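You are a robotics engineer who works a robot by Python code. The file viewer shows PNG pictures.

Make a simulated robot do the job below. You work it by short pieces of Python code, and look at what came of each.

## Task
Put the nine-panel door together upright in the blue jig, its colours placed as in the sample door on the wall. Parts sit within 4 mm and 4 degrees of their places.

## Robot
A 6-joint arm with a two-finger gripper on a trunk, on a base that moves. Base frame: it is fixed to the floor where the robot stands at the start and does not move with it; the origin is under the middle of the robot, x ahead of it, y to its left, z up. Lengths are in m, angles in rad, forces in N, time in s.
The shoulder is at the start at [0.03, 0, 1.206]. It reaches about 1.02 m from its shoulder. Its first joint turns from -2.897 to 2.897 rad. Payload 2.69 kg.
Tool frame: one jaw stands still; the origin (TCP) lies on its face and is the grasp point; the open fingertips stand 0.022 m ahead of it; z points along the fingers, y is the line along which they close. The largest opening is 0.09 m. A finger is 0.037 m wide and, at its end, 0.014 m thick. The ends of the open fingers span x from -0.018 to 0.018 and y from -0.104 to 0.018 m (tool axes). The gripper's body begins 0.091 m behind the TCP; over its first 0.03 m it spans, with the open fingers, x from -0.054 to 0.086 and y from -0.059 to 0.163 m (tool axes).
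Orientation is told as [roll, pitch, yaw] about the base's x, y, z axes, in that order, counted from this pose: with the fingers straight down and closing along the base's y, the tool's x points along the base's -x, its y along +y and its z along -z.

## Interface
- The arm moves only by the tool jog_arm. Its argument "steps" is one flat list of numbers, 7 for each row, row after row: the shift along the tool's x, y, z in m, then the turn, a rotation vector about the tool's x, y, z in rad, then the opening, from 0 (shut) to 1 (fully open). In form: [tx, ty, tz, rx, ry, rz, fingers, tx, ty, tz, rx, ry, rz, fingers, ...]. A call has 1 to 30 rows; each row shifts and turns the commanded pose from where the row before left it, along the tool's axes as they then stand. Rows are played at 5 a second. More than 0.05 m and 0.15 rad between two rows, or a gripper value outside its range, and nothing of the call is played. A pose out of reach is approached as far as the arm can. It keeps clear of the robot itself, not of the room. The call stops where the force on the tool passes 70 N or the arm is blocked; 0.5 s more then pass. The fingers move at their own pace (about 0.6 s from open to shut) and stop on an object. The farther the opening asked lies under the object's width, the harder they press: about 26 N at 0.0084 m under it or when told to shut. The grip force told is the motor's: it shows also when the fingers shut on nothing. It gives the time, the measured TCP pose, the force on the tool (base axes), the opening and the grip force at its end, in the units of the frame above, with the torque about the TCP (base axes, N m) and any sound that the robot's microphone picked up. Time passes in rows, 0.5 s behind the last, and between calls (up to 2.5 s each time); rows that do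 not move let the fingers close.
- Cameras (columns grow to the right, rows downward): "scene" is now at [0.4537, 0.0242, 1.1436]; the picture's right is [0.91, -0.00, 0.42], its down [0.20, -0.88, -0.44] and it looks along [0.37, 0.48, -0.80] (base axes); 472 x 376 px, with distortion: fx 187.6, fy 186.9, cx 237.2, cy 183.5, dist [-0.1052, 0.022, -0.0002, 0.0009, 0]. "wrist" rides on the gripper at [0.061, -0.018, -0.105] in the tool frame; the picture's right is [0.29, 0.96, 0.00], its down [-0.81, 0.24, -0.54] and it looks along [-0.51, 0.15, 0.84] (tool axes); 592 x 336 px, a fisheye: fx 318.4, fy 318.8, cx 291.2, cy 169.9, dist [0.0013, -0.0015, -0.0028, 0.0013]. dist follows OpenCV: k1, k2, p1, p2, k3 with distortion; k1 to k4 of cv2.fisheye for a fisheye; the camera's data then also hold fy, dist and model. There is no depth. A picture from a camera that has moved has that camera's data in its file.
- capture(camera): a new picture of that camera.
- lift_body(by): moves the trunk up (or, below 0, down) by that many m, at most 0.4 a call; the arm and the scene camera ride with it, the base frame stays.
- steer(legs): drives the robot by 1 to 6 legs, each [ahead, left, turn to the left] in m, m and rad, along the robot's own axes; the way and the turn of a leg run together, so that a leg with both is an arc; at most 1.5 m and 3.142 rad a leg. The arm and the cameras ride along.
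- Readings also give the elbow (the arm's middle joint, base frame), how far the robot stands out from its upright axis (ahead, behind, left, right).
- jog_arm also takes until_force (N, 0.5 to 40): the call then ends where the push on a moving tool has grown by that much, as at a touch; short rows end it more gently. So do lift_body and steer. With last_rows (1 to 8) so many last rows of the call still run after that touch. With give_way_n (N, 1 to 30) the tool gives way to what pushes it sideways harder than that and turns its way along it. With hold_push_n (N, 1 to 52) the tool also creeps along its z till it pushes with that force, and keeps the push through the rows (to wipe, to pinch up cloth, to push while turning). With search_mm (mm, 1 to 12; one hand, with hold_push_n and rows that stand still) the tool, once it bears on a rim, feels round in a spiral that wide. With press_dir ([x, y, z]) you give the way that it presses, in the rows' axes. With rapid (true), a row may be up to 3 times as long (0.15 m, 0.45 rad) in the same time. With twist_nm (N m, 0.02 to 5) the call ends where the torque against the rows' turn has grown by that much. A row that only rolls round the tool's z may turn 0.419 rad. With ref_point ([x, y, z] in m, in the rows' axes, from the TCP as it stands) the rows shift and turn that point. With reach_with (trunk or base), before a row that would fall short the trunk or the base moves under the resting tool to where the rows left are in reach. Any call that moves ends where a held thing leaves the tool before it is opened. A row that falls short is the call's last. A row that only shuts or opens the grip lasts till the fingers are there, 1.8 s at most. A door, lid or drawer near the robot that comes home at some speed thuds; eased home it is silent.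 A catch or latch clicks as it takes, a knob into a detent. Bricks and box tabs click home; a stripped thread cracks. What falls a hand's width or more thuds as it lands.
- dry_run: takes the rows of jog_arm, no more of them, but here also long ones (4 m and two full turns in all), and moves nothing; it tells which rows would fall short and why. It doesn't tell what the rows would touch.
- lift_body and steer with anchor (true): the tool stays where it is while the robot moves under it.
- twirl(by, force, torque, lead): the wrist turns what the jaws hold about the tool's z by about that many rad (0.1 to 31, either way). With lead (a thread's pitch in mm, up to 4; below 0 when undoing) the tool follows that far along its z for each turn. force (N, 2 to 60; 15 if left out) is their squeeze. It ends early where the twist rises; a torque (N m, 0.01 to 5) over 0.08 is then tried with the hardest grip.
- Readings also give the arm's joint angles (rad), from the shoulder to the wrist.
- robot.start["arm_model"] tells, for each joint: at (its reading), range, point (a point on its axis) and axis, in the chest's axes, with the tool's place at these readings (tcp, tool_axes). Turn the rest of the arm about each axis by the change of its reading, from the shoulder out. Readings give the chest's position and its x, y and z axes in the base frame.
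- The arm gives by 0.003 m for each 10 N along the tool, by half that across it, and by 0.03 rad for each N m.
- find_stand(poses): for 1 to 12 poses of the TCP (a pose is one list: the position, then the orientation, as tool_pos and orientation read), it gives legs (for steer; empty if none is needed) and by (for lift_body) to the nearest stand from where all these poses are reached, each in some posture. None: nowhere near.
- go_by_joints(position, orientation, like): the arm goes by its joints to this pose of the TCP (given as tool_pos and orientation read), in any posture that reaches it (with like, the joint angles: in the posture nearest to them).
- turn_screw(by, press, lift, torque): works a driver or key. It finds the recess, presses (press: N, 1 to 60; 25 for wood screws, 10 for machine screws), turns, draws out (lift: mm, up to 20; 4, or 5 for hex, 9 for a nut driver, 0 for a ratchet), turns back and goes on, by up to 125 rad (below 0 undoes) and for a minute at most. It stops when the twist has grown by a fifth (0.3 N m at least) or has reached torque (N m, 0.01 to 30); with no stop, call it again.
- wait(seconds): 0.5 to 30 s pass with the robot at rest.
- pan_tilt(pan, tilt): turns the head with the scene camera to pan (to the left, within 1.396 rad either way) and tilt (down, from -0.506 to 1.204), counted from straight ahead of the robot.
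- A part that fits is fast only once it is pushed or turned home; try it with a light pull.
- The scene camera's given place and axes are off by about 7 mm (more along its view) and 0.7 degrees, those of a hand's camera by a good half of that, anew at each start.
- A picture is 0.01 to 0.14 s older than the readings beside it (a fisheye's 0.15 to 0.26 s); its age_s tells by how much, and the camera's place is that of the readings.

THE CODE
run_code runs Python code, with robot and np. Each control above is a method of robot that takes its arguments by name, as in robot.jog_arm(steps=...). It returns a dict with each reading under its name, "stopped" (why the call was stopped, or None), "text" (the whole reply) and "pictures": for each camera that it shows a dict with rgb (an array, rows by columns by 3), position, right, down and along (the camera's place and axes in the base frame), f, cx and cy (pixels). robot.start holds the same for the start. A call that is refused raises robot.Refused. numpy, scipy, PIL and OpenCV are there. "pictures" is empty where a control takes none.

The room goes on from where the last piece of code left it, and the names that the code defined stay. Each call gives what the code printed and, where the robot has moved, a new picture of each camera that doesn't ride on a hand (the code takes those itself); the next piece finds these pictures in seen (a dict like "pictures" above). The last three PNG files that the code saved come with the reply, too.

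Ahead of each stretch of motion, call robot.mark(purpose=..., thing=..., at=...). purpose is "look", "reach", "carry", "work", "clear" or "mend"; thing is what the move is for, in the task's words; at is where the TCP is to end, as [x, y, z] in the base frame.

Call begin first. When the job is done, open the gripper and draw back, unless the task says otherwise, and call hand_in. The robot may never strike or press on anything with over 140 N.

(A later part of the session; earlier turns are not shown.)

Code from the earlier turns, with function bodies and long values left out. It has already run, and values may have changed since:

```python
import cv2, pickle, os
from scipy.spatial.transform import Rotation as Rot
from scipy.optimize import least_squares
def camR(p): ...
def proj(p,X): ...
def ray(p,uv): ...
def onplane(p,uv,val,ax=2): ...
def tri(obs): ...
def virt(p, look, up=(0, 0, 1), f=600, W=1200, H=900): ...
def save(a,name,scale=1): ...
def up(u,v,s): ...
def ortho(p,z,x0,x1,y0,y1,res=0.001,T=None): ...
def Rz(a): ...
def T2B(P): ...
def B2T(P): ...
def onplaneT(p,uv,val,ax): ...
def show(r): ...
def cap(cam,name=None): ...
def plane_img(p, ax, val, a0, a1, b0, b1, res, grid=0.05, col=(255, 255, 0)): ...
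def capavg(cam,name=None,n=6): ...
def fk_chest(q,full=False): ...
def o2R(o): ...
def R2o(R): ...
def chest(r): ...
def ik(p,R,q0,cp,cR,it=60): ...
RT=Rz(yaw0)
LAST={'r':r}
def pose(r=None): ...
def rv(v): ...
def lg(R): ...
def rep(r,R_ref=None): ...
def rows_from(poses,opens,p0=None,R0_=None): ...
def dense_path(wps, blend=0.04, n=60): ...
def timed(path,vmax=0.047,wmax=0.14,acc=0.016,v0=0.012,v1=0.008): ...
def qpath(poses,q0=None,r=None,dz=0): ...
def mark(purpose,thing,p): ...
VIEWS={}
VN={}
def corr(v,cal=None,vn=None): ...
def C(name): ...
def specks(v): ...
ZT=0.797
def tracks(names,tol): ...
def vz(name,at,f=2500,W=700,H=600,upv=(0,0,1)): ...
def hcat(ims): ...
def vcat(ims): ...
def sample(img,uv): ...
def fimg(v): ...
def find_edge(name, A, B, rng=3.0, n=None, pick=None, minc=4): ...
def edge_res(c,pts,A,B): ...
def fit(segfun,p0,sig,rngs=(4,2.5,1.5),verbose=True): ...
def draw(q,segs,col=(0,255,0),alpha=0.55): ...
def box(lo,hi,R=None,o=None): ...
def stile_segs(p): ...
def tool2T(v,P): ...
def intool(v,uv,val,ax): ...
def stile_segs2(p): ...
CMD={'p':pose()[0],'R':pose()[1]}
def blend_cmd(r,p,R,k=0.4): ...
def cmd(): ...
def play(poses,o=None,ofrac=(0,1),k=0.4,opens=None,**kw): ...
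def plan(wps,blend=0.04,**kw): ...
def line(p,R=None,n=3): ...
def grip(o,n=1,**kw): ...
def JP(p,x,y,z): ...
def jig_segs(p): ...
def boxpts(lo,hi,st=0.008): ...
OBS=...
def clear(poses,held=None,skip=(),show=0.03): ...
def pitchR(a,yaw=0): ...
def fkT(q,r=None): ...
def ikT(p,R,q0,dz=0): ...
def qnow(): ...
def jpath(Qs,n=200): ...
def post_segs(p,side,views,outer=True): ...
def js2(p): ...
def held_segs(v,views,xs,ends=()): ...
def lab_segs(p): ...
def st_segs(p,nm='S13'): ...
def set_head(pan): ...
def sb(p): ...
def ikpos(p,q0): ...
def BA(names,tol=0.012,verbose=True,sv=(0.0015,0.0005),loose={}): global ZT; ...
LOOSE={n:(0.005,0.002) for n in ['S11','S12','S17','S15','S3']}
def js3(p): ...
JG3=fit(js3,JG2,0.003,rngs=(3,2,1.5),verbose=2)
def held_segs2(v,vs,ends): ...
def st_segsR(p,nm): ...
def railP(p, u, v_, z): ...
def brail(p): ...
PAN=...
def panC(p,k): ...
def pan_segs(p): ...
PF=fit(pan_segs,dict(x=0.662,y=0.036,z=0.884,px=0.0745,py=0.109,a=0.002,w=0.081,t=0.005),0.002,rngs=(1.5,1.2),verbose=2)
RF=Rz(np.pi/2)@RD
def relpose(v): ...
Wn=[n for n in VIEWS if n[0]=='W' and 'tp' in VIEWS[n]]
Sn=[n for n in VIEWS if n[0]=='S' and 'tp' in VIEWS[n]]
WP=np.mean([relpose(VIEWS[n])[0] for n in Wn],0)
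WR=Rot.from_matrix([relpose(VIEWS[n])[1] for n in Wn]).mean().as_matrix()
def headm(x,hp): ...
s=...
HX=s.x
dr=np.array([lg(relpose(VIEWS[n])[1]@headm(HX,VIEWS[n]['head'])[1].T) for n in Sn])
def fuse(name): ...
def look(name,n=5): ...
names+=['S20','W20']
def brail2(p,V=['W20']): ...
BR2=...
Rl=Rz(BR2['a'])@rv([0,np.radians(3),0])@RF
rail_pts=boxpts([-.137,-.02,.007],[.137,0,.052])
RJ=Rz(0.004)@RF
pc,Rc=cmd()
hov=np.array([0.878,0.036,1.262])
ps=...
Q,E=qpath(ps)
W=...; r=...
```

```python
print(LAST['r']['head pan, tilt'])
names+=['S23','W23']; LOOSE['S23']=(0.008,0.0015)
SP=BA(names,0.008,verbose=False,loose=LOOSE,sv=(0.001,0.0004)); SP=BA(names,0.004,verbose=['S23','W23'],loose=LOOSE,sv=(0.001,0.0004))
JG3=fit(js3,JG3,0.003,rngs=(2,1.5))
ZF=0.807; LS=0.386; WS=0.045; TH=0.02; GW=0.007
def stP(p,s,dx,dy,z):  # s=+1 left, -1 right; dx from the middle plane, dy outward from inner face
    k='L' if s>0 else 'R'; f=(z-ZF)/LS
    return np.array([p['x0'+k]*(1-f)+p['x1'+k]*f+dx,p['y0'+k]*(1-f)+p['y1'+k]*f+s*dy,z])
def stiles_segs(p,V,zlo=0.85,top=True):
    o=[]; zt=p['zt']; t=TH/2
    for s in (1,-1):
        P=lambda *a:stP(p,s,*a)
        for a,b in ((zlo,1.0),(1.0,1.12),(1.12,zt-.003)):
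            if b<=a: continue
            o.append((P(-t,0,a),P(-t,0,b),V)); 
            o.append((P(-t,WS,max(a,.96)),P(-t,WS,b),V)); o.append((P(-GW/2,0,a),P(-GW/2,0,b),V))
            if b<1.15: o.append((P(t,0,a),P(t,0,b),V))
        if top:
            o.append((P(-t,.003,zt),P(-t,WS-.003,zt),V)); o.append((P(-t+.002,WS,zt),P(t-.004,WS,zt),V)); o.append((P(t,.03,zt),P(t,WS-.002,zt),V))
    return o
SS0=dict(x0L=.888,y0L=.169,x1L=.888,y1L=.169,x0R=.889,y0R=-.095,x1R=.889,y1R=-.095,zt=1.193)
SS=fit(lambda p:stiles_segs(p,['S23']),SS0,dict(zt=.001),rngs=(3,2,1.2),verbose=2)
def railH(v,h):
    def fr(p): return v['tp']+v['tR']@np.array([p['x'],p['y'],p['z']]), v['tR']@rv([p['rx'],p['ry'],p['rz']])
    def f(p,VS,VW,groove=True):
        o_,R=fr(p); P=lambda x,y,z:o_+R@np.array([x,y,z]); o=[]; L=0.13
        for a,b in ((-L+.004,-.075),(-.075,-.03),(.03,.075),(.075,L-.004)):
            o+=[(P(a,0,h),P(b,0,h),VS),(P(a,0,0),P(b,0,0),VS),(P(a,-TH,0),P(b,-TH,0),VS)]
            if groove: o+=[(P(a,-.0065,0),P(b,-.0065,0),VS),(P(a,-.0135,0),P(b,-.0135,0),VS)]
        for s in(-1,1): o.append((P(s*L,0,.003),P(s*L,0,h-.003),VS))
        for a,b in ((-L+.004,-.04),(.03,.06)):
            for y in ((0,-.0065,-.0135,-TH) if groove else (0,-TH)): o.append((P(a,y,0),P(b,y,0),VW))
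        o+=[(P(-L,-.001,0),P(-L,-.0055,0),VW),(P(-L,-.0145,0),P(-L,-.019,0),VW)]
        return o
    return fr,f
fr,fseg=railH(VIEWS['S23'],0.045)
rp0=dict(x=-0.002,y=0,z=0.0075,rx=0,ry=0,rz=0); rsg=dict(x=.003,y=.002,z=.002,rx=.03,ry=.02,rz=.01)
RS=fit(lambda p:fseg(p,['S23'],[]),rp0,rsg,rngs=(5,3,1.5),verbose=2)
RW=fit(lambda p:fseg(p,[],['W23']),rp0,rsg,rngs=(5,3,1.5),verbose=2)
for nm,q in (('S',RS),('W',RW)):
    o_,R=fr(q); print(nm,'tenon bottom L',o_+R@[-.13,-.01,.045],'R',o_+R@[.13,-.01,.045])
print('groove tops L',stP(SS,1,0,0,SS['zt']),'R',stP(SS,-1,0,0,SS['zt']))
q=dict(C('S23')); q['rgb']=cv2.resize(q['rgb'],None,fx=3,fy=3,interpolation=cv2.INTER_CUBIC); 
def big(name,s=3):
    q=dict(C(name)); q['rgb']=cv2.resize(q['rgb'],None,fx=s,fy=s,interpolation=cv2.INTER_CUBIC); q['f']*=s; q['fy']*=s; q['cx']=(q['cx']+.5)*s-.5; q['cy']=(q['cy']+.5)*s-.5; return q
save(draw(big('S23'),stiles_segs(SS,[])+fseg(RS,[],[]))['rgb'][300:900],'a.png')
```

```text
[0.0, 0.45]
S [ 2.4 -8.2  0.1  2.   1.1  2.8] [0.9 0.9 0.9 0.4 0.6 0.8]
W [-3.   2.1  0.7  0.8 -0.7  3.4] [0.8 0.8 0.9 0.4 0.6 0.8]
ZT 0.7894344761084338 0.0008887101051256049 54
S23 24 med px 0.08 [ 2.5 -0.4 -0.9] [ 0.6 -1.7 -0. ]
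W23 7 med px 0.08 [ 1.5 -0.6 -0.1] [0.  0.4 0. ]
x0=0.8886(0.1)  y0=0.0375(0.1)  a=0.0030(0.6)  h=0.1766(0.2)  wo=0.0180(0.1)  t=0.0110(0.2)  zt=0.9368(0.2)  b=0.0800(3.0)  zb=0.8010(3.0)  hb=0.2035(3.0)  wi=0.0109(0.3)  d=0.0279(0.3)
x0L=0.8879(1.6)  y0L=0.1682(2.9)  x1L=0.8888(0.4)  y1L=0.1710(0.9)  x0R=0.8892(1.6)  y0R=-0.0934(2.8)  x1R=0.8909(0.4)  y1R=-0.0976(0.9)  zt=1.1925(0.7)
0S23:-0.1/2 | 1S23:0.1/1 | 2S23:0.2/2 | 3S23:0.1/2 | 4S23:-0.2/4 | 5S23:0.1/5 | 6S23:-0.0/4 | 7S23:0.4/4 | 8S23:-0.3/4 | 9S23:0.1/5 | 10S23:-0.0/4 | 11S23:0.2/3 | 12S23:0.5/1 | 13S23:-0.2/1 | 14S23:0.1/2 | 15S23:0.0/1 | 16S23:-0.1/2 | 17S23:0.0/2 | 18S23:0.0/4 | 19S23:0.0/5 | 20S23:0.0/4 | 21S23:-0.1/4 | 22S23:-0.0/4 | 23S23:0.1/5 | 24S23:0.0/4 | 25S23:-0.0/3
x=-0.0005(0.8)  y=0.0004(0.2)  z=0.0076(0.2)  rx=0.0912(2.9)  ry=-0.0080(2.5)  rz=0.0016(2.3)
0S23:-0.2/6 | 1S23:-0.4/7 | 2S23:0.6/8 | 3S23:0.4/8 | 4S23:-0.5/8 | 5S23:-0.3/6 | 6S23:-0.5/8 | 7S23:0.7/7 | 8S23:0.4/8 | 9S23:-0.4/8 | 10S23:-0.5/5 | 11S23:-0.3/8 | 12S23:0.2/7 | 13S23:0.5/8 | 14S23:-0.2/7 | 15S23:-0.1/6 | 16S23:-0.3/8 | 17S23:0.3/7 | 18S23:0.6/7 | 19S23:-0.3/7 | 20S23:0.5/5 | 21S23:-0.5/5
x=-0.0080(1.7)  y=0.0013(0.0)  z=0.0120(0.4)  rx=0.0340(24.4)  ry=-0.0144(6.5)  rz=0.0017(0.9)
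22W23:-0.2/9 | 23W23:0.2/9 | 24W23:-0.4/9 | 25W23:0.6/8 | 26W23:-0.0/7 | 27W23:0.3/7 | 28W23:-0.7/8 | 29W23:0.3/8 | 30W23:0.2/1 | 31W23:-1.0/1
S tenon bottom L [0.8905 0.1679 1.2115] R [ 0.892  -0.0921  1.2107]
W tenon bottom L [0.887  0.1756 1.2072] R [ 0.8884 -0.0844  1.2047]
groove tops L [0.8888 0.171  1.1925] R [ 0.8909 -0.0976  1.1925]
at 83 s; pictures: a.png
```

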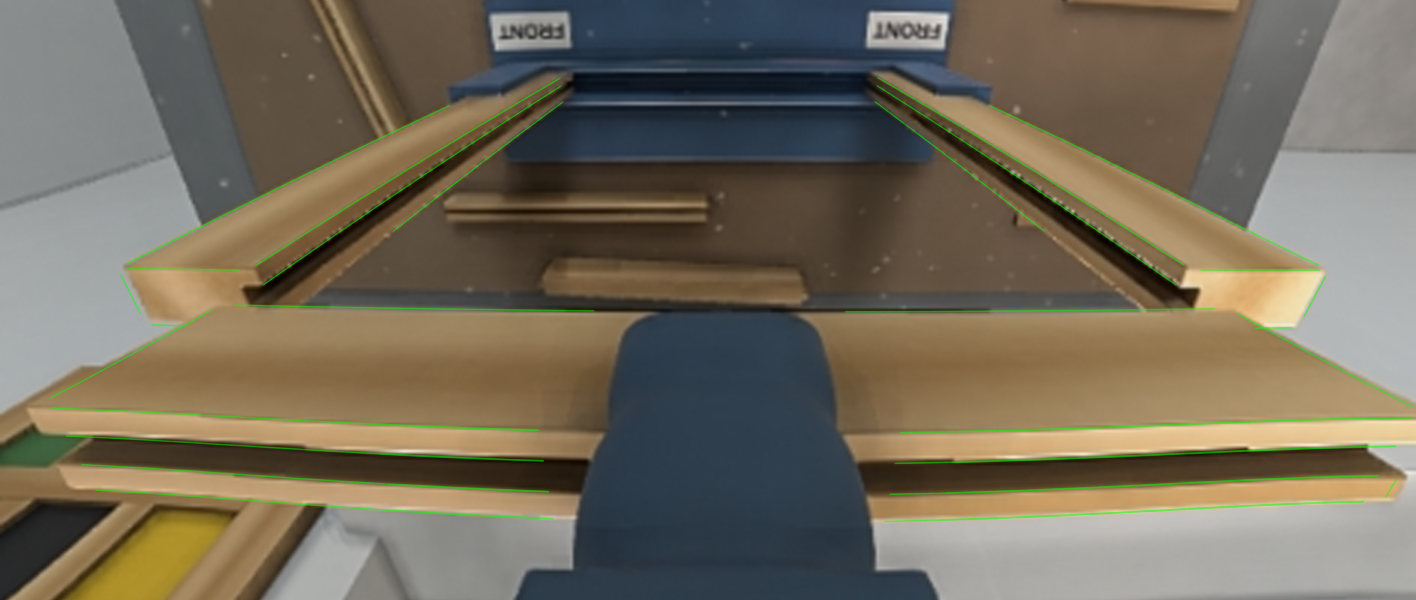

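```python
def railH(v,h):
    def fr(p): return v['tp']+v['tR']@np.array([p['x'],p['y'],p['z']]), v['tR']@rv([p['rx'],p['ry'],p['rz']])
    def f(p,VS,VW,groove=True,back=False):
        o_,R=fr(p); P=lambda x,y,z:o_+R@np.array([x,y,z]); o=[]; L=p.get('L',.26)/2; T=p.get('t',TH); g=p.get('g',GW); ys=(0,-T/2+g/2,-T/2-g/2,-T) if groove else (0,-T); hh=p.get('h',h)
        for a,b in ((-L+.004,-.075),(-.075,-.03),(.03,.075),(.075,L-.004)):
            o+=[(P(a,0,hh),P(b,0,hh),VS)]+[(P(a,y,0),P(b,y,0),VS) for y in ys]
        for s in(-1,1): o.append((P(s*L,0,.003),P(s*L,0,hh-.003),VS))
        for a,b in ((-L+.004,-.04),(.03,.06)):
            for y in ys: o.append((P(a,y,0),P(b,y,0),VW))
        if back: o+=[(P(a,-T,hh),P(b,-T,hh),VW) for a,b in ((-.12,-.05),(.035,.07))]
        o+=[(P(-L,-.001,0),P(-L,-.005,0),VW),(P(-L,-T+.005,0),P(-L,-T+.001,0),VW)]
        return o
    return fr,f
fr,fseg=railH(VIEWS['S23'],0.045)
rp1=dict(x=-0.001,y=0.0005,z=0.0076,rx=0.1,ry=-0.005,rz=0.0016,t=0.02,g=0.0075)
rsg.update(t=.0005,g=.001,rx=.06)
RW=fit(lambda p:fseg(p,[],['W23'],back=True),rp1,rsg,rngs=(3,2,1.5),verbose=2)
RS=fit(lambda p:fseg(p,['S23'],[]),rp1,rsg,rngs=(3,2,1.5),verbose=2)
RB=fit(lambda p:fseg(p,['S23'],['W23'],back=True),rp1,rsg,rngs=(3,2,1.5),verbose=2)
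for nm,q in (('S',RS),('W',RW),('B',RB)):
    o_,R=fr(q); print(nm,'tenon bottom L',o_+R@[-.13,-.01,.045],'R',o_+R@[.13,-.01,.045])
save(hcat([big('W23',4)['rgb'][:,700:1500],draw(big('W23',4),fseg(RW,[],[],back=True)[22:])['rgb'][:,700:1500]]),'a.png')
```

```text
x=-0.0025(2.2)  y=0.0006(0.2)  z=0.0084(1.2)  rx=0.1171(2.0)  ry=-0.0068(5.5)  rz=0.0011(0.8)  t=0.0193(0.2)  g=0.0071(0.1)
22W23:0.1/9 | 23W23:-0.1/9 | 24W23:-0.2/9 | 25W23:0.4/9 | 26W23:0.3/8 | 27W23:-0.3/8 | 28W23:-0.2/7 | 29W23:0.2/7 | 30W23:-0.0/7 | 31W23:0.0/3 | 32W23:-0.1/1 | 33W23:0.1/1
x=-0.0008(0.7)  y=0.0013(0.2)  z=0.0064(0.2)  rx=0.0993(2.8)  ry=-0.0066(2.4)  rz=0.0030(2.2)  t=0.0188(0.1)  g=0.0076(0.1)
0S23:-0.0/6 | 1S23:-0.1/7 | 2S23:-0.0/8 | 3S23:-0.2/8 | 4S23:0.2/8 | 5S23:0.1/6 | 6S23:-0.1/8 | 7S23:-0.2/8 | 8S23:-0.0/8 | 9S23:0.2/7 | 10S23:-0.3/6 | 11S23:0.1/8 | 12S23:-0.1/8 | 13S23:0.2/7 | 14S23:-0.2/7 | 15S23:0.1/6 | 16S23:-0.0/8 | 17S23:0.1/8 | 18S23:0.1/7 | 19S23:-0.1/7 | 20S23:0.1/5 | 21S23:-0.0/5
x=-0.0007(0.3)  y=0.0005(0.0)  z=0.0073(0.0)  rx=0.1002(1.8)  ry=-0.0080(0.7)  rz=0.0017(0.4)  t=0.0192(0.1)  g=0.0073(0.1)
0S23:0.2/5 | 1S23:-0.2/7 | 2S23:0.1/8 | 3S23:-0.4/8 | 4S23:0.3/8 | 5S23:0.3/6 | 6S23:-0.3/8 | 7S23:0.1/8 | 8S23:-0.3/8 | 9S23:0.3/7 | 10S23:0.0/5 | 11S23:-0.1/8 | 12S23:0.1/8 | 13S23:-0.1/7 | 14S23:-0.2/7 | 15S23:0.3/6 | 16S23:-0.2/8 | 17S23:0.3/7 | 18S23:-0.2/7 | 19S23:-0.0/7 | 20S23:0.6/5 | 21S23:-0.7/5 | 22W23:0.0/9 | 23W23:-0.2/9 | 24W23:0.1/9 | 25W23:0.6/8 | 26W23:-0.0/8 | 27W23:-0.5/7 | 28W23:0.0/7 | 29W23:0.4/6 | 30W23:-1.0/7 | 31W23:-1.3/3 | 32W23:0.1/1 | 33W23:-0.1/1
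S tenon bottom L [0.8902 0.1681 1.2127] R [ 0.8913 -0.0919  1.2122]
W tenon bottom L [0.8914 0.1698 1.211 ] R [ 0.893  -0.0902  1.2104]
B tenon bottom L [0.8908 0.168  1.212 ] R [ 0.8923 -0.092   1.2111]
at 83 s; pictures: a.png
```

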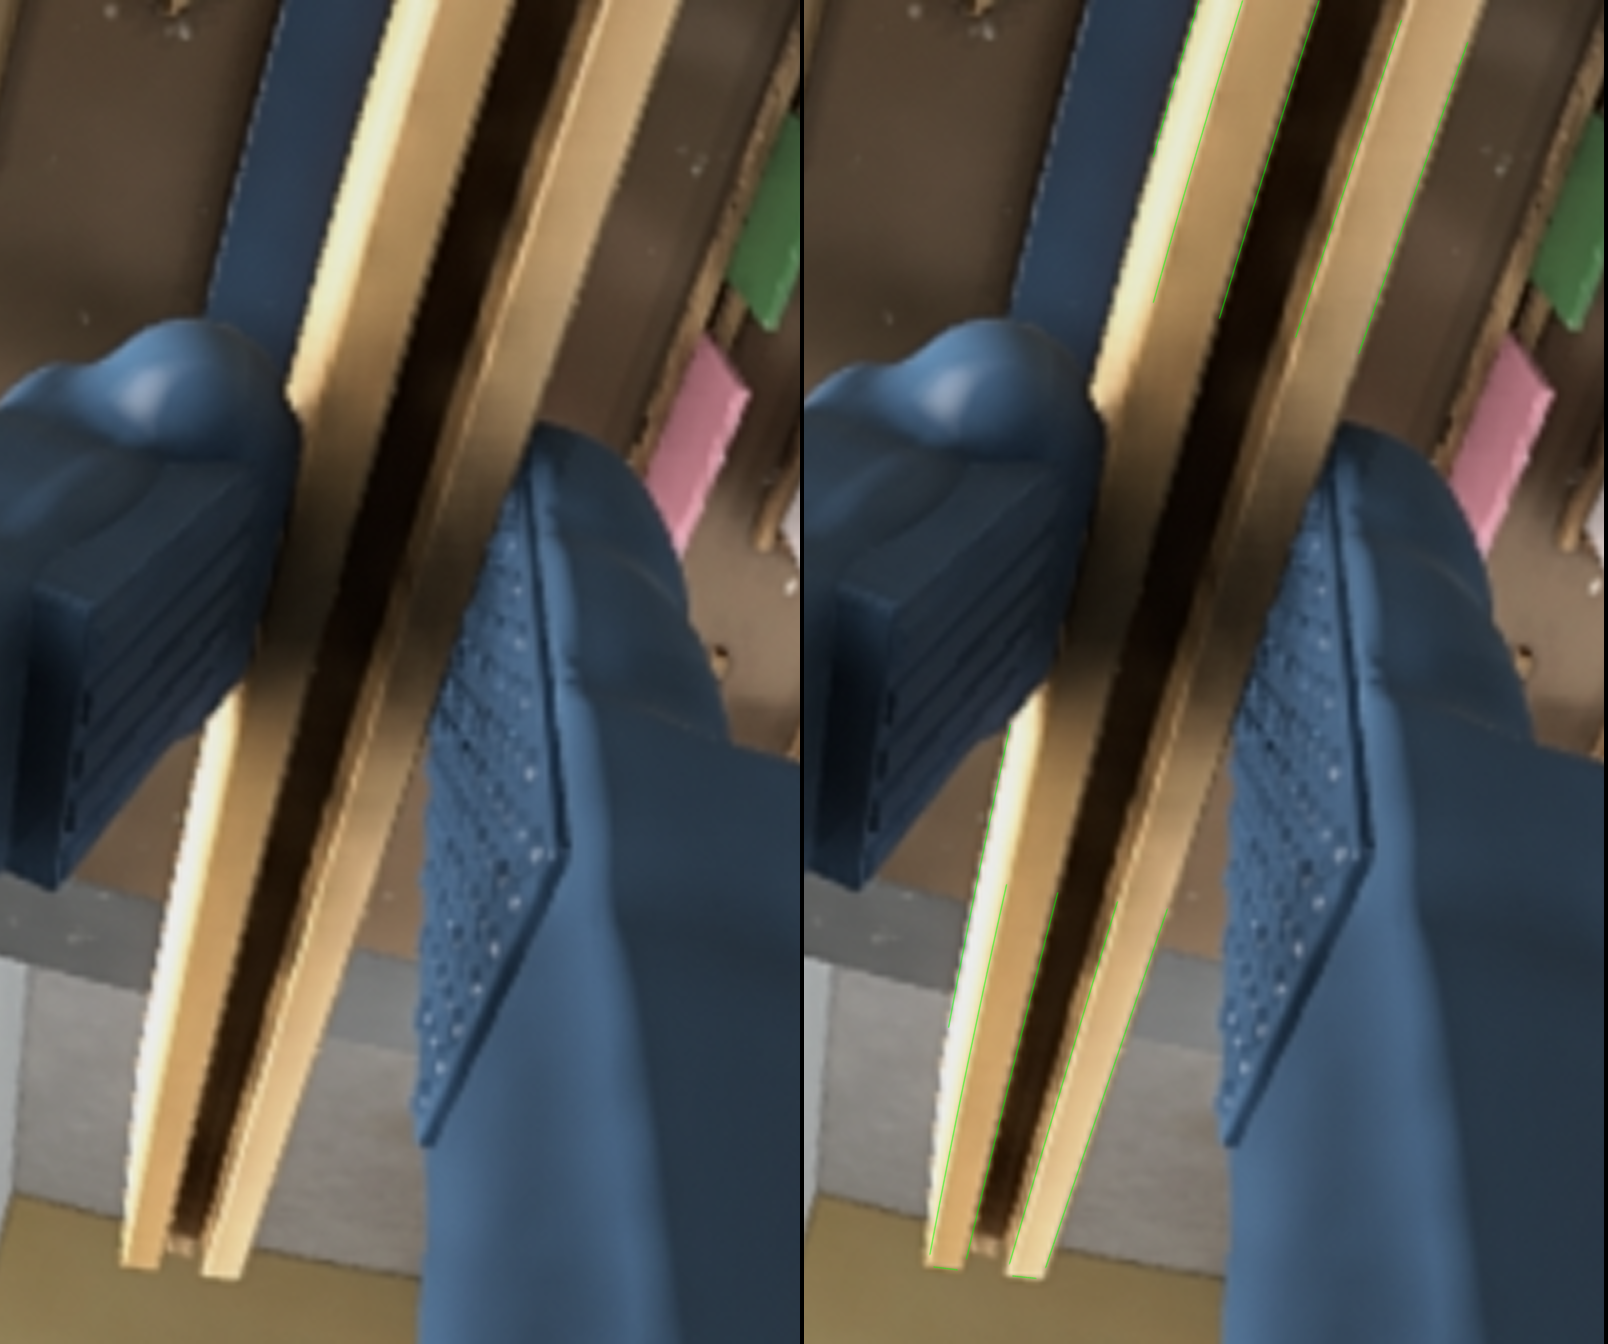

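```python
def move_part(o_cur,R_cur,o_new,R_new):
    # pose command that takes a held part's frame from cur to new
    pc,Rc=cmd(); dR=R_new@R_cur.T
    return o_new+dR@(pc-o_cur), dR@Rc
q=dict(RS); o_,R=fr(q); bot=o_+R@[0,-q['t']/2,0.045]
q['rx']=0.107; _,R=fr(q)
gL,gR=stP(SS,1,0,0,SS['zt']),stP(SS,-1,0,0,SS['zt']); yaw=np.arctan2(gR[0]-gL[0],gL[1]-gR[1])
tgt=(gL+gR)/2+[-0.0006,0,0.006]
p1,R1=move_part(bot,R,tgt,Rz(yaw)@RF); print(bot,tgt,yaw,p1,np.degrees(R2o(R1)))
r=play(line(p1,R1,n=3))
S,W=look('24',5)
def regS(name,loose=(0.008,0.0015)):
    # register one view against the known specks
    v=VIEWS[name]; prev=VN.get(name,np.zeros(6))
    if 'sp' not in v: v['sp']=specks(v)
    D=np.array([s[:2] for s in v['sp'] if s[3]!='j']).reshape(-1,2); P=T2B(np.c_[SP,np.full(len(SP),ZT)])
    x=prev.copy(); pr=prev.copy(); n=0
    if len(D)==0: return
    for tol in (3,1.5,1):
        uv=proj(corr(v,None,x),P); d=np.linalg.norm(uv[:,None]-D[None],axis=2); i=np.nonzero(d.min(1)<tol)[0]; j=d.argmin(1)[i]; n=len(i)
        def res(x):
            e=(proj(corr(v,None,x),P[i])-D[j]).ravel()/0.25
            return np.r_[np.sign(e)*np.sqrt(4*np.log1p(e**2/4)),(x-pr)/np.r_[[loose[0]]*3,[loose[1]]*3]]
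        x=least_squares(res,x,x_scale=1e-3).x
    VN[name]=x; print('reg',name,n,(B2T(x[:3])*1e3).round(1),(B2T(x[3:])*1e3).round(1))
VN['S24']=VN['S23'].copy(); regS('S24',(0.002,0.0005))
fr,fseg=railH(VIEWS['S24'],0.045)
RS2=fit(lambda p:fseg(p,['S24'],[]),RS,rsg,rngs=(2,1.5),verbose=1)
def tops(p,V,near=1.10):
    o=[]; zt=p['zt']; t=p['t']/2
    for s in (1,-1):
        P=lambda *a:stP(p,s,*a)
        for a,b in ((0.86,1.0),(1.0,near),(near,zt-.003)):
            o+=[(P(-t,0,a),P(-t,0,b),V),(P(-t,p['w'],max(a,.96)),P(-t,p['w'],b),V)]
        o+=[(P(-t,.003,zt),P(-t,p['w']-.003,zt),V),(P(-t+.002,p['w'],zt),P(t-.004,p['w'],zt),V)]
    return o
SS2=fit(lambda p:tops(p,['S23','S24']),dict(SS,t=0.0192,w=0.0446),dict(zt=.003,t=1e-5,w=.0003),rngs=(2,1.2),verbose=1)
o_,R=fr(RS2); print('rail front-bottom corners',o_+R@[-.13,0,.045],o_+R@[.13,0,.045],'tilt',np.degrees(lg(R@RF.T)))
print('stile front-top corners',stP(SS2,1,-.0096,0,SS2['zt']),stP(SS2,-1,-.0096,0,SS2['zt']))
b=big('S24',6)['rgb']; save(vcat([big('S24',3)['rgb'][300:900],hcat([b[1000:1500,200:900],b[1000:1500,2000:2700]])]),'a.png')
```

```text
[0.8901 0.0381 1.2124] [0.8893 0.0367 1.1985] 0.0075986543572344615 [0.8818 0.035  1.2495] [ 6.1588  0.1988 90.5315]
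t 84.6 P [0.882  0.036  1.2493] rpy° [ 6.3   0.06 90.39] F [-0.9 -0.3 -1.1] M [ 0.01 -0.02 -0.02] open 0.0193 g 26.3 q [ 0.11  0.65  0.98 -0.02  1.62 -1.69] err° [ 0.14  0.14 -0.14]  
   dP mm [ 0.2  1.  -0.2]
fused [0.8819 0.0359 1.249 ] vs cmd [ 0.1  0.5 -0.4] [ 0.03  0.18 -0.08]
reg S24 18 [ 2.  -0.  -0.6] [ 0.6 -2.   0.1]
x=-0.0004(0.7)  y=0.0013(0.2)  z=0.0064(0.2)  rx=0.1018(2.7)  ry=-0.0072(2.3)  rz=0.0018(2.1)  t=0.0188(0.1)  g=0.0076(0.1)
x0L=0.8866(1.4)  y0L=0.1675(3.3)  x1L=0.8886(0.5)  y1L=0.1718(1.2)  x0R=0.8878(1.5)  y0R=-0.0924(3.3)  x1R=0.8900(0.5)  y1R=-0.0967(1.2)  zt=1.1922(1.0)  t=0.0192(0.0)  w=0.0443(0.3)
rail front-bottom corners [0.8789 0.1665 1.1985] [ 0.8801 -0.0935  1.1972] tilt [0.2921 0.5623 0.265 ]
stile front-top corners [0.879  0.1718 1.1922] [ 0.8804 -0.0967  1.1922]
at 85 s; pictures: scene, a.png
```

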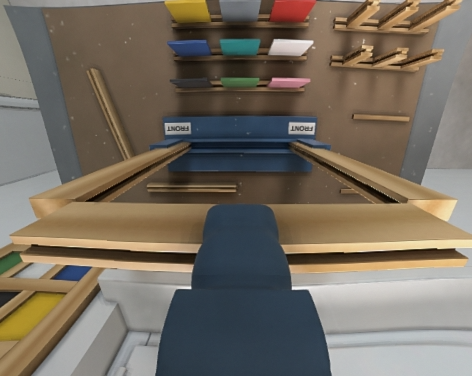

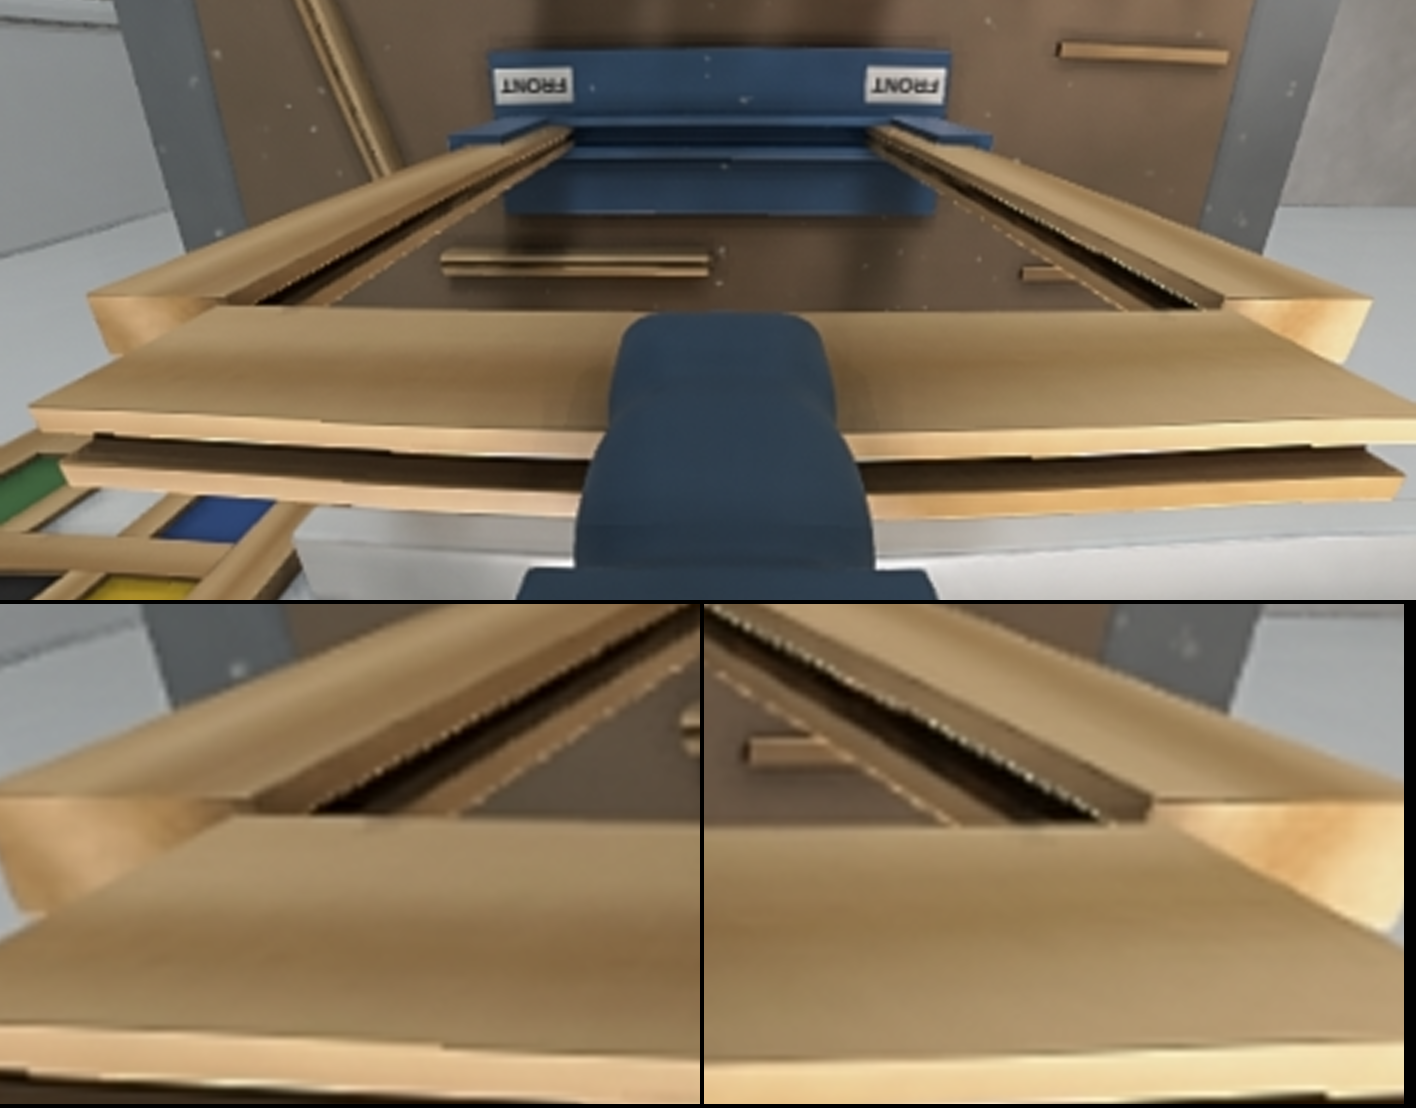

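```python
pc,Rc=cmd()
d=np.array([-0.0002,0.0008,0])
ps=[(pc+d+[0,0,-z],Rc) for z in (0.002,0.004,0.006,0.008,0.011,0.015,0.02,0.025,0.03)]
r=play(ps,until_force=2.5)
S,W=look('25',5)
b=big('S24',6)['rgb']; b=cv2.resize(S['rgb'],None,fx=3,fy=3,interpolation=cv2.INTER_CUBIC); save(b[300:900],'a.png')
```

```text
t 87.0 P [0.8809 0.037  1.2192] rpy° [ 6.3   0.06 90.39] F [-1.1  0.3 -1.8] M [-0.04 -0.02 -0.03] open 0.0193 g 25.8 q [ 0.11  0.65  1.06 -0.02  1.54 -1.69] err° [ 0.08  0.09 -0.09]  
   dP mm [-0.8  0.8 -0.2]
fused [0.8815 0.0366 1.2193] vs cmd [ 0.2  0.1 -0. ] [ 0.02  0.14 -0.03]
at 87 s; pictures: scene, a.png
```

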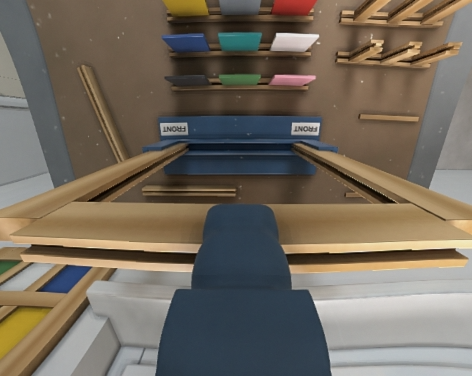

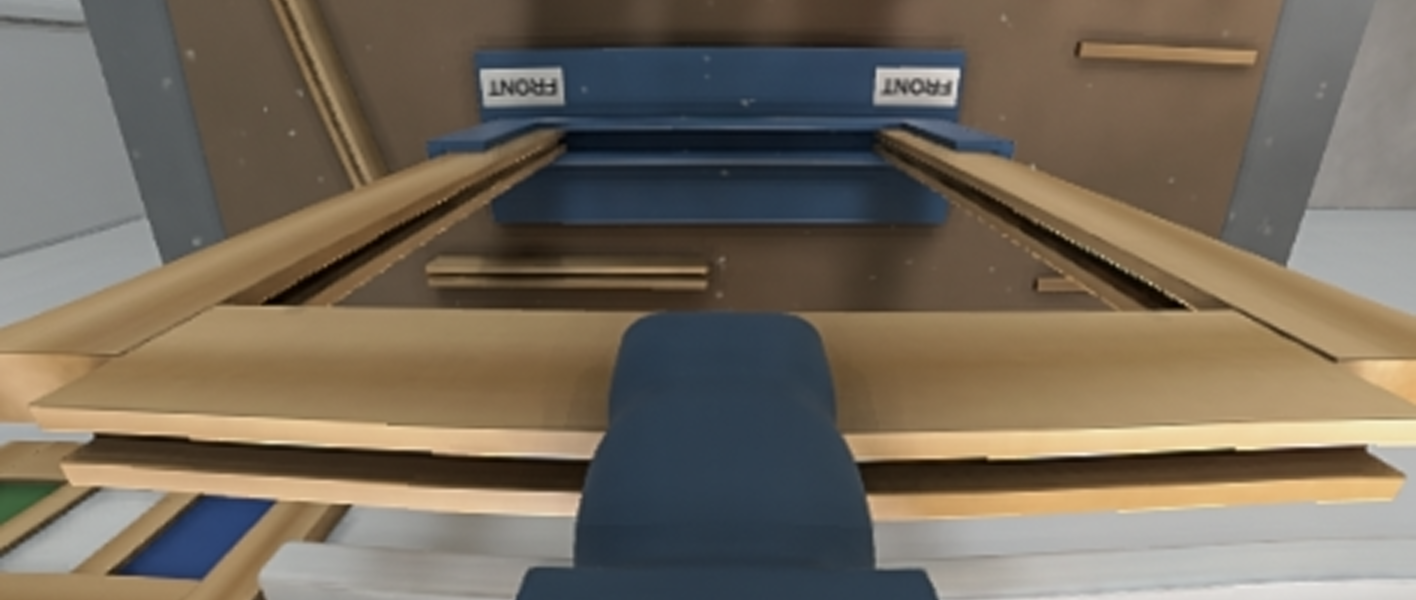

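```python
pc,Rc=cmd()
R1=rv([-0.003,-0.003,0])@Rz(-0.002)@Rc
pe=np.array([pc[0]-0.0008,0.0370,0.89])
ps=timed(dense_path([(pc,Rc),(pe,R1)]),vmax=0.016,wmax=0.05,acc=0.004,v0=0.006,v1=0.005); print(len(ps))
r=play(ps)
S,W=look('26',3)
if not r['stopped'] and np.abs(r['wrist_force']).max()<6:
    pc,Rc=cmd()
    r=play([(pc+[0,0,-z],Rc) for z in np.linspace(0.005,0.04,8)],until_force=6)
    S,W=look('27',5); save(S,'a.png',3); save(W,'b.png',2)
```

```text
23
t 92.0 P [0.8806 0.0381 0.8892] rpy° [ 6.02  0.52 90.39] F [-0.7 -0.4 -1.3] M [-0.01  0.02  0.01] open 0.0193 g 26.4 q [ 0.11  0.97  1.38 -0.03  0.89 -1.66] err° [-0.23 -0.07  0.06]  
   dP mm [ 0.   1.1 -0.8]
fused [0.8807 0.0373 0.89  ] vs cmd [ 0.1 -0.2  0.3] [-0.19  0.01  0.09]
t 94.1 P [0.8809 0.0369 0.8599] rpy° [ 5.9   0.52 90.39] F [ 0.1  1.4 -0.2] M [0.05 0.01 0.1 ] open 0.0193 g 26.1 q [ 0.11  1.03  1.37 -0.03  0.84 -1.66] err° [-0.14 -0.15  0.04] stopped in row 8: the force on the tool changed by as much as was asked; the commanded pose now lies on the row's line, as far along as the tool got ["stopped in row 8: the force on the tool changed by as much as was asked; the commanded pose now lies on the row's line, as far along as the tool got"]
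   dP mm [ 0.4 -0.6 10.2]
fused [0.8811 0.0367 0.8593] vs cmd [ 0.2 -0.2 -0.6] [-0.04  0.11 -0.01]
at 94 s; pictures: scene, a.png, b.png
```

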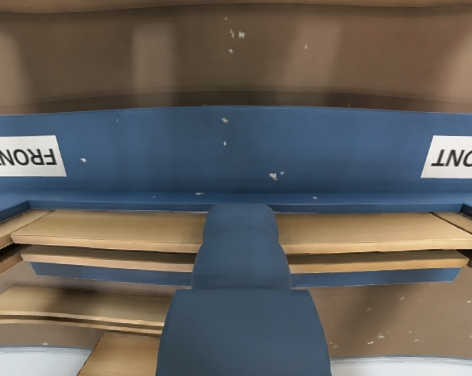

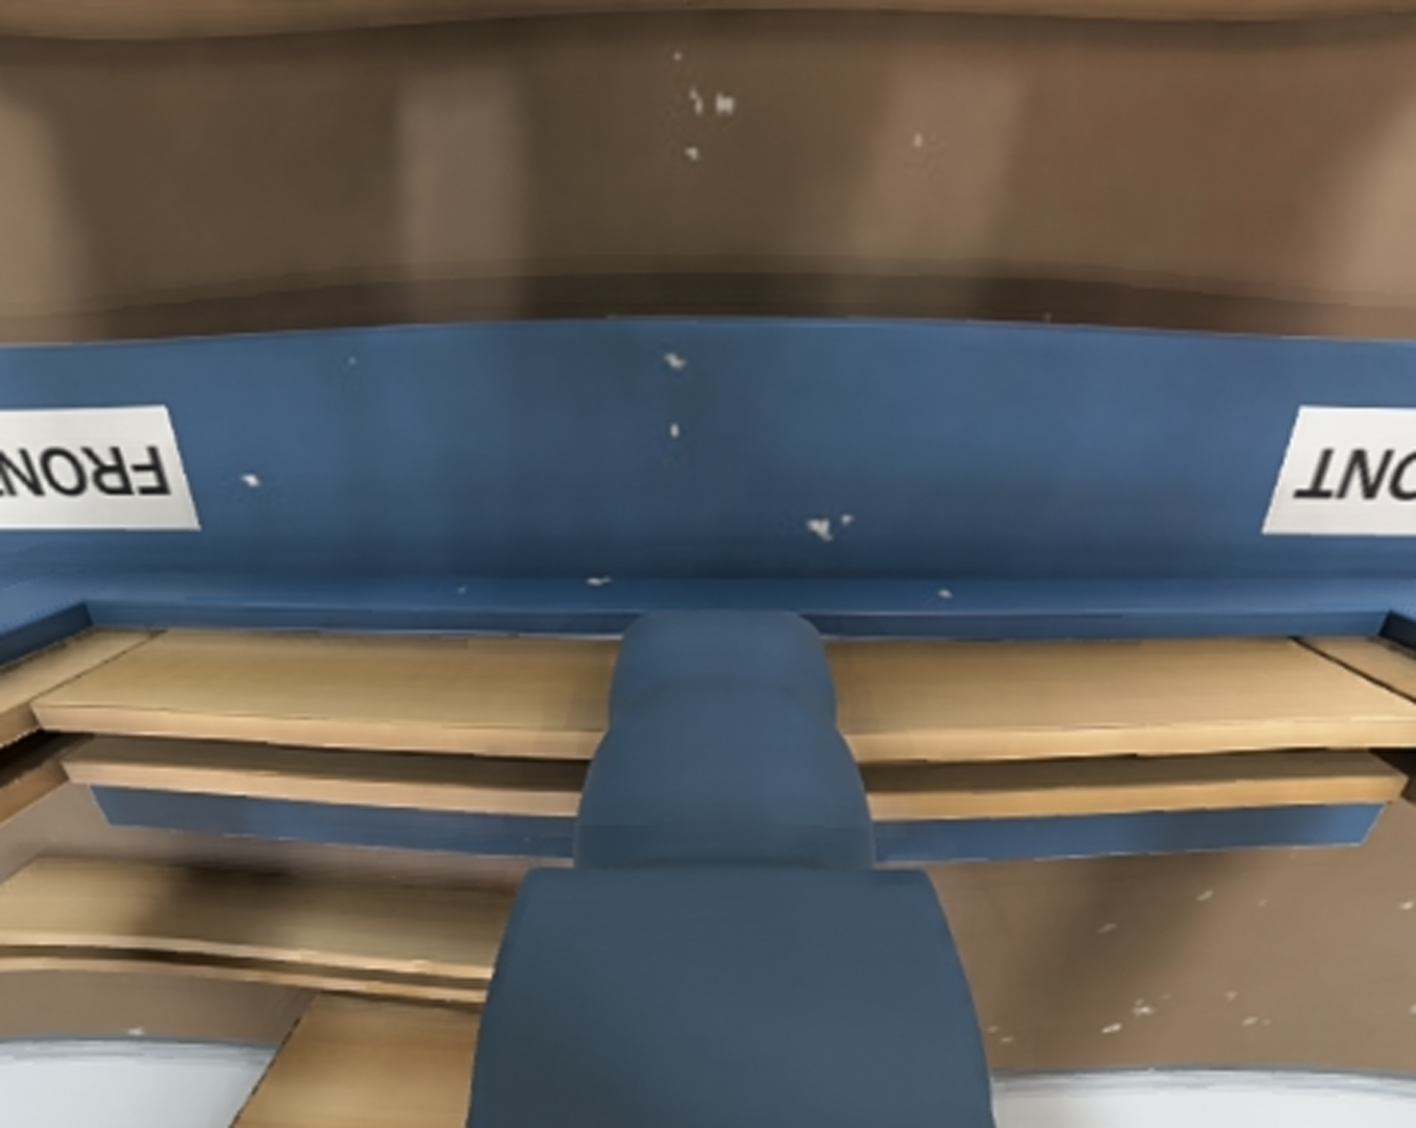

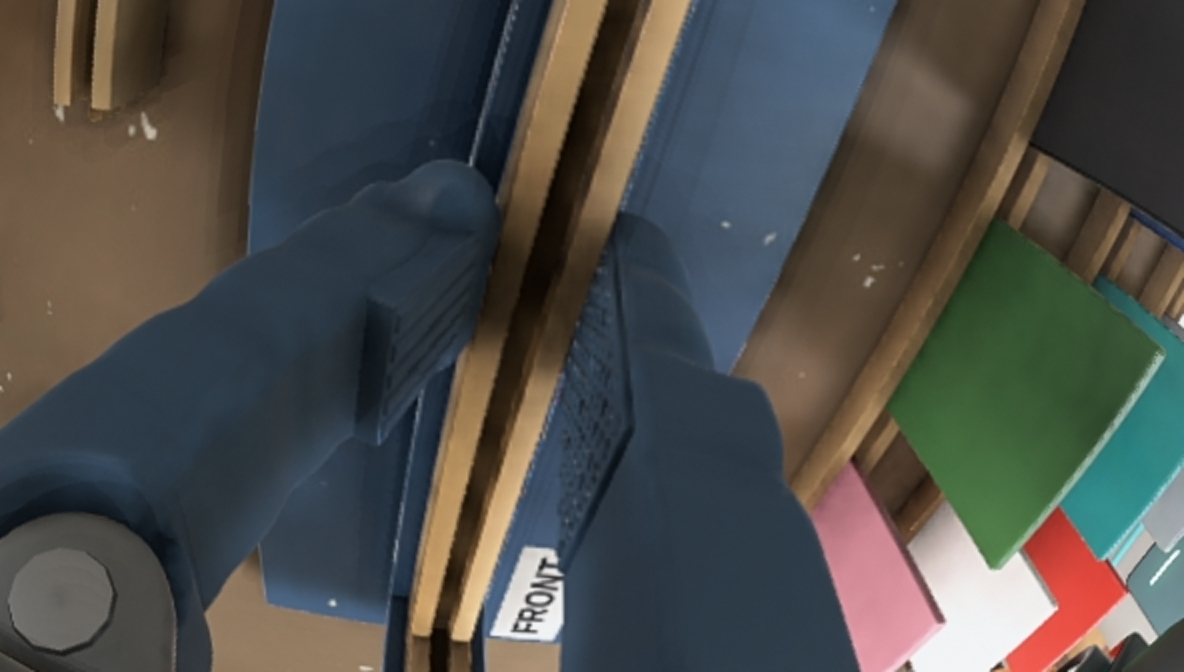

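```python
save(hcat([plane_img(C('S23'),2,1.1925,0.87,0.91,0.155,0.225,0.0001,0.005),plane_img(C('S23'),2,1.1925,0.87,0.91,-0.15,-0.08,0.0001,0.005)]),'a.png')
save(vcat([hcat([vz('S6',[0.67,0.39,0.86],f=1300,W=520,H=520,upv=(0,0,1)),vz('S16',[0.67,0.46,0.85],f=900,W=520,H=520),vz('S21',[0.67,0.30,0.85],f=2200,W=520,H=520)]),
  hcat([plane_img(C('S16'),0,0.682,0.78,0.90,0.27,0.50,0.00025,0.01),plane_img(C('S6'),0,0.682,0.78,0.90,0.27,0.42,0.00025,0.01)])]),'b.png')
def samp(p):
    X=p['X']; o=[]; V=['W17','S4']
    P=lambda y,z:[X-p['a']*(y-p['y']),y,z]
    for j in (-1,0,1):
        yc=p['y']+j*p['py']
        for i in (0,1,2):
            zc=p['z']+i*p['pz']; VV=V if i<2 and j<1 else ['W17']
            if (j,i)==(1,0): VV=['S4','S17']
            o.append((P(yc+p['w']/2,zc-.03),P(yc+p['w']/2,zc+.03),VV))
            o.append((P(yc-.025,zc+(-1 if i<2 else 1)*p['h']/2),P(yc+.025,zc+(-1 if i<2 else 1)*p['h']/2),VV))
    o.append((P(p['y']+p['W']/2,.95),P(p['y']+p['W']/2,1.03),['S17','S4']))
    o.append((P(p['y']-p['W']/2,.95),P(p['y']-p['W']/2,1.1),['W17','S4']))
    o.append((P(p['y']-.12,p['z0']),P(p['y']+.1,p['z0']),['W17','S4']))
    return o
SM=fit(samp,dict(X=1.131,a=0.004,y=-0.426,py=0.096,w=0.07,z=1.017,pz=0.108,h=0.08,W=0.351,z0=0.932),0.003,rngs=(2,1.5),verbose=2)
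```

```text
X=1.1333(0.7)  a=0.0066(2.2)  y=-0.4266(0.7)  py=0.0965(0.3)  w=0.0687(0.8)  z=1.0160(0.5)  pz=0.1083(0.4)  h=0.0800(0.6)  W=0.3526(1.2)  z0=0.9315(0.7)
0W17:-0.1/3 | 0S4:-0.3/2 | 1W17:0.2/1 | 1S4:0.1/1 | 2W17:0.2/3 | 2S4:-0.1/3 | 3S4:-0.1/1 | 4W17:0.0/3 | 5W17:0.1/2 | 6W17:-0.1/3 | 6S4:-0.3/2 | 7W17:0.0/2 | 7S4:0.9/1 | 8W17:0.2/4 | 8S4:-0.3/3 | 9W17:0.3/2 | 9S4:0.1/1 | 10W17:0.2/4 | 11W17:-0.0/2 | 12S4:-0.2/2 | 12S17:-0.3/6 | 13S4:0.0/1 | 13S17:-0.3/3 | 14W17:-0.1/4 | 15W17:-0.1/3 | 16W17:0.3/4 | 17W17:-0.1/3 | 18S17:0.0/6 | 18S4:-0.1/3 | 19W17:0.1/7 | 19S4:-0.1/5 | 20W17:0.0/8 | 20S4:-0.1/5
at 94 s; pictures: a.png, b.png
```

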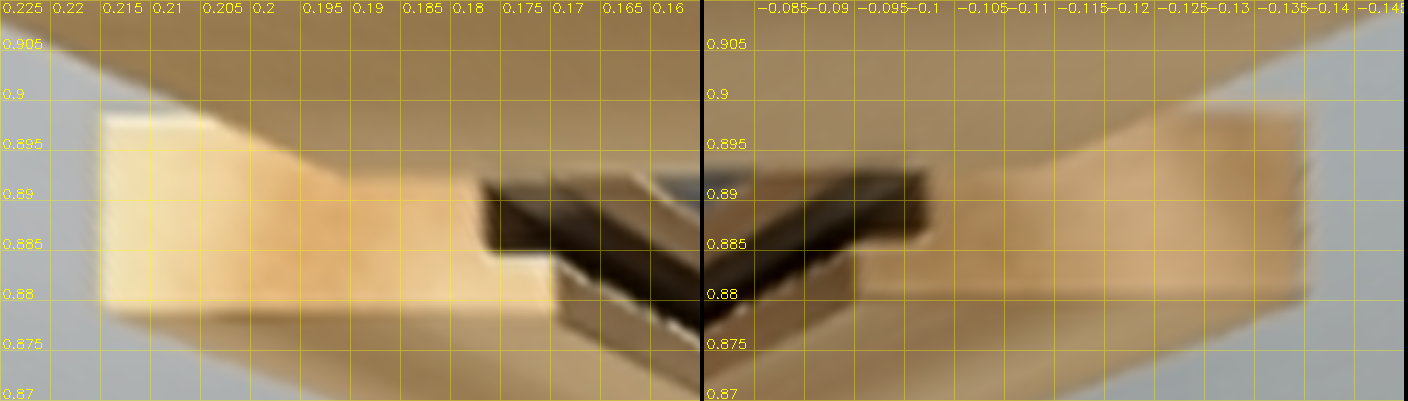

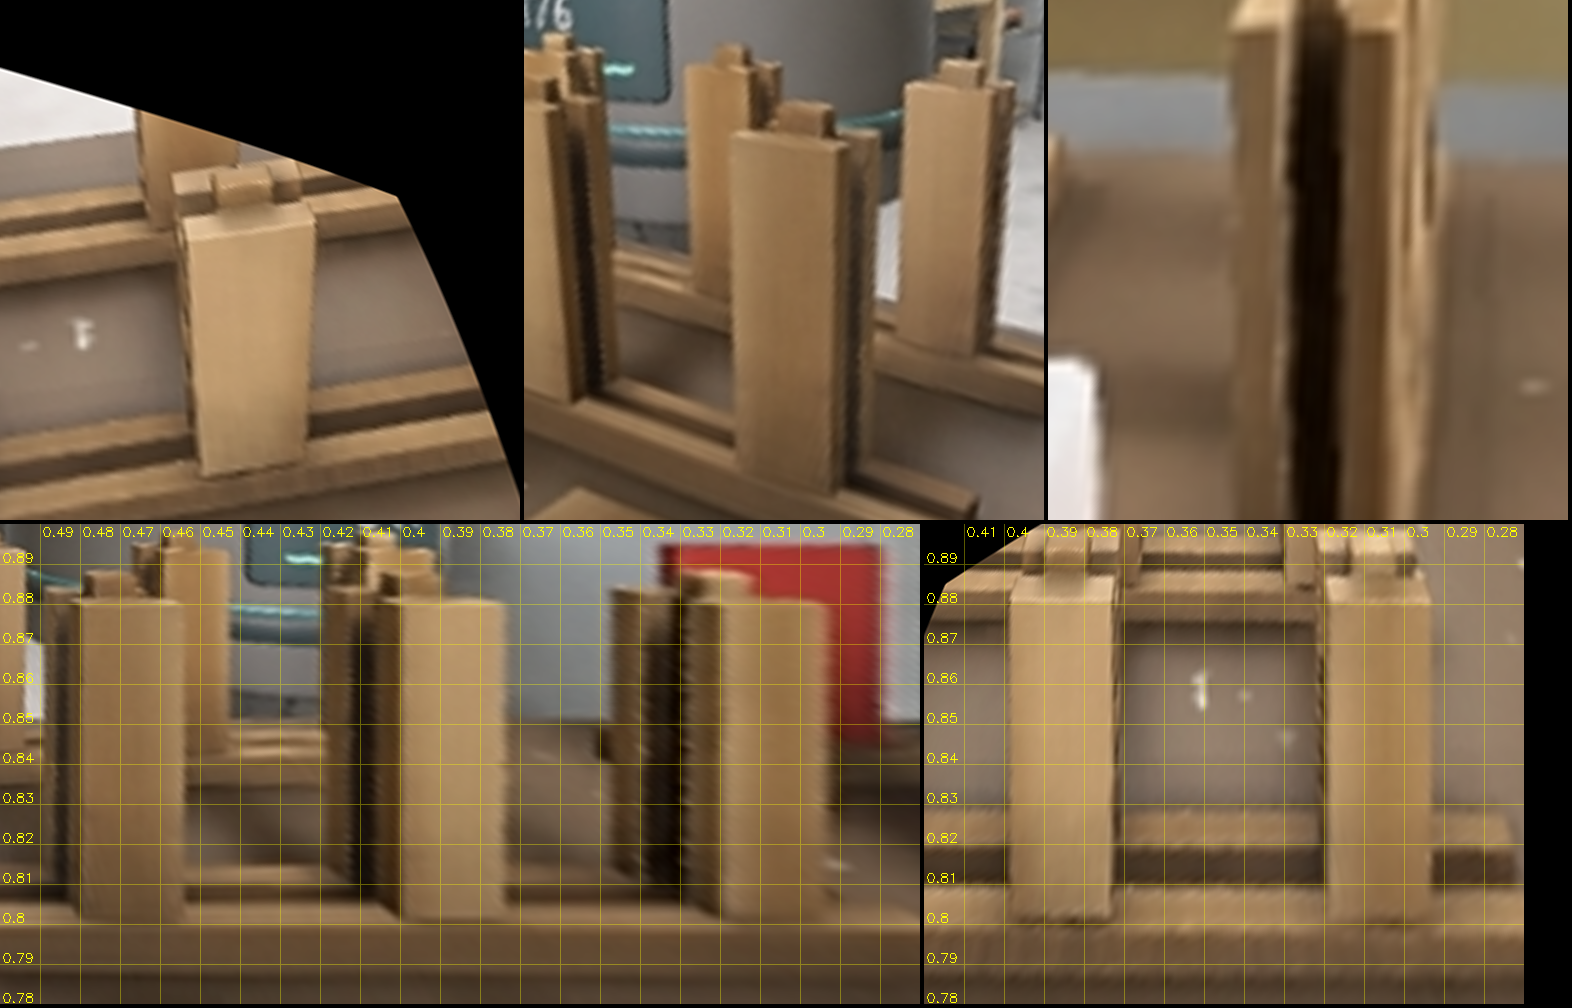

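```python
PF=fit(pan_segs,PF,0.002,rngs=(1.5,1.2))
YC=0.037; XD=0.8886; AD=0.003
def doorX(y): return XD-(y-YC)*AD
OBS['rail0']=([.878,-.094,.8],[.899,.168,.852])
OBS['stileL']=([.878,.1685,.8],[.899,.214,1.193]); OBS['stileR']=([.879,-.14,.8],[.9,-.0945,1.193])
for k in PAN:
    c=panC(PF,k); OBS[k]=(c+[-.003,-.041,-.09],c+[.003,.041,0])
def tiltR(deg,yaw=0.004,lean=0.0): return Rz(yaw)@rv([np.radians(deg),0,0])@rv([0,lean,0])@RF   # deg>0: wrist leans to the right (-Y)
print(tiltR(20)[:,2])
PH=0.094; PW=0.0825; PT_=0.005
def panel_grasp(k,tilt,off,depth=0.001):
    c=panC(PF,k); return c+[-PT_/2-0.0008-off*PF['a'],off,-depth],tiltR(tilt,PF['a'])
pg,Rp=panel_grasp('blue',20,-0.012)
pc,Rc=cmd()
ps=plan([(pc+[-0.002,0,0.012],Rc,0.005),(pc+[-0.002,0,0.065],Rc,0.03),(np.array([0.78,-0.01,0.965]),tiltR(8),0.05),(pg+[-0.003,0,0.075],Rp,0.03),(pg+[-0.003,0,0.04],Rp)],v0=0.008)
Q,E=qpath(ps); print(len(ps),E.max(),Q[-1]); clear(ps,show=0.03)
mark('clear','bottom rail',pc+[0,0,0.065])
grip(0.36)
mark('reach','blue panel',pg)
play(ps,o=0.24,ofrac=(0.3,0.9))
S,W=look('28',5); save(S,'a.png',2); save(W,'b.png',2)
```

```text
x=0.6633(0.1)  y=0.0358(0.1)  z=0.8854(0.2)  px=0.0744(0.1)  py=0.1092(0.2)  a=0.0074(0.7)  w=0.0822(0.2)  t=0.0039(0.2)
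[-0.0014  0.342  -0.9397]
10 3.301855180100642e-06 [ 0.6047  0.6721  0.      2.0003  0.4391  0.7232 -2.5504]
clear: fing/rail0 0mm@0, body/stileR 7mm@4, fing/blue 13mm@9, wrist/stileR 20mm@4, fing/jigbase 21mm@0
t 94.9 P [0.8806 0.0365 0.8597] rpy° [ 6.02  0.52 90.39] F [-1.7  0.9  0.9] M [-0.    0.02 -0.01] open 0.032 g 0.0 q [ 0.11  1.03  1.37 -0.03  0.85 -1.66] err° [-0.    0.11 -0.  ]  ['mean force: [-0.96, 0.38, -0.06]']
   dP mm [-0.3 -0.4 -0.2]
t 97.6 P [ 0.6595 -0.0877  0.9226] rpy° [ -0.06 -20.23  90.27] F [-0.2  0.2  0.4] M [-0.01 -0.01  0.03] open 0.0211 g 0.0 q [ 0.61  0.67  2.    0.44  0.72 -2.55] err° [ 0.23 -0.05 -0.17]  
   dP mm [ 1.6 -2.2 -1.8]
fused [ 0.6586 -0.0873  0.9234] vs cmd [ 0.1 -0.9 -0.3] [ 0.19  0.01 -0.09]
at 98 s; pictures: scene, a.png, b.png
```

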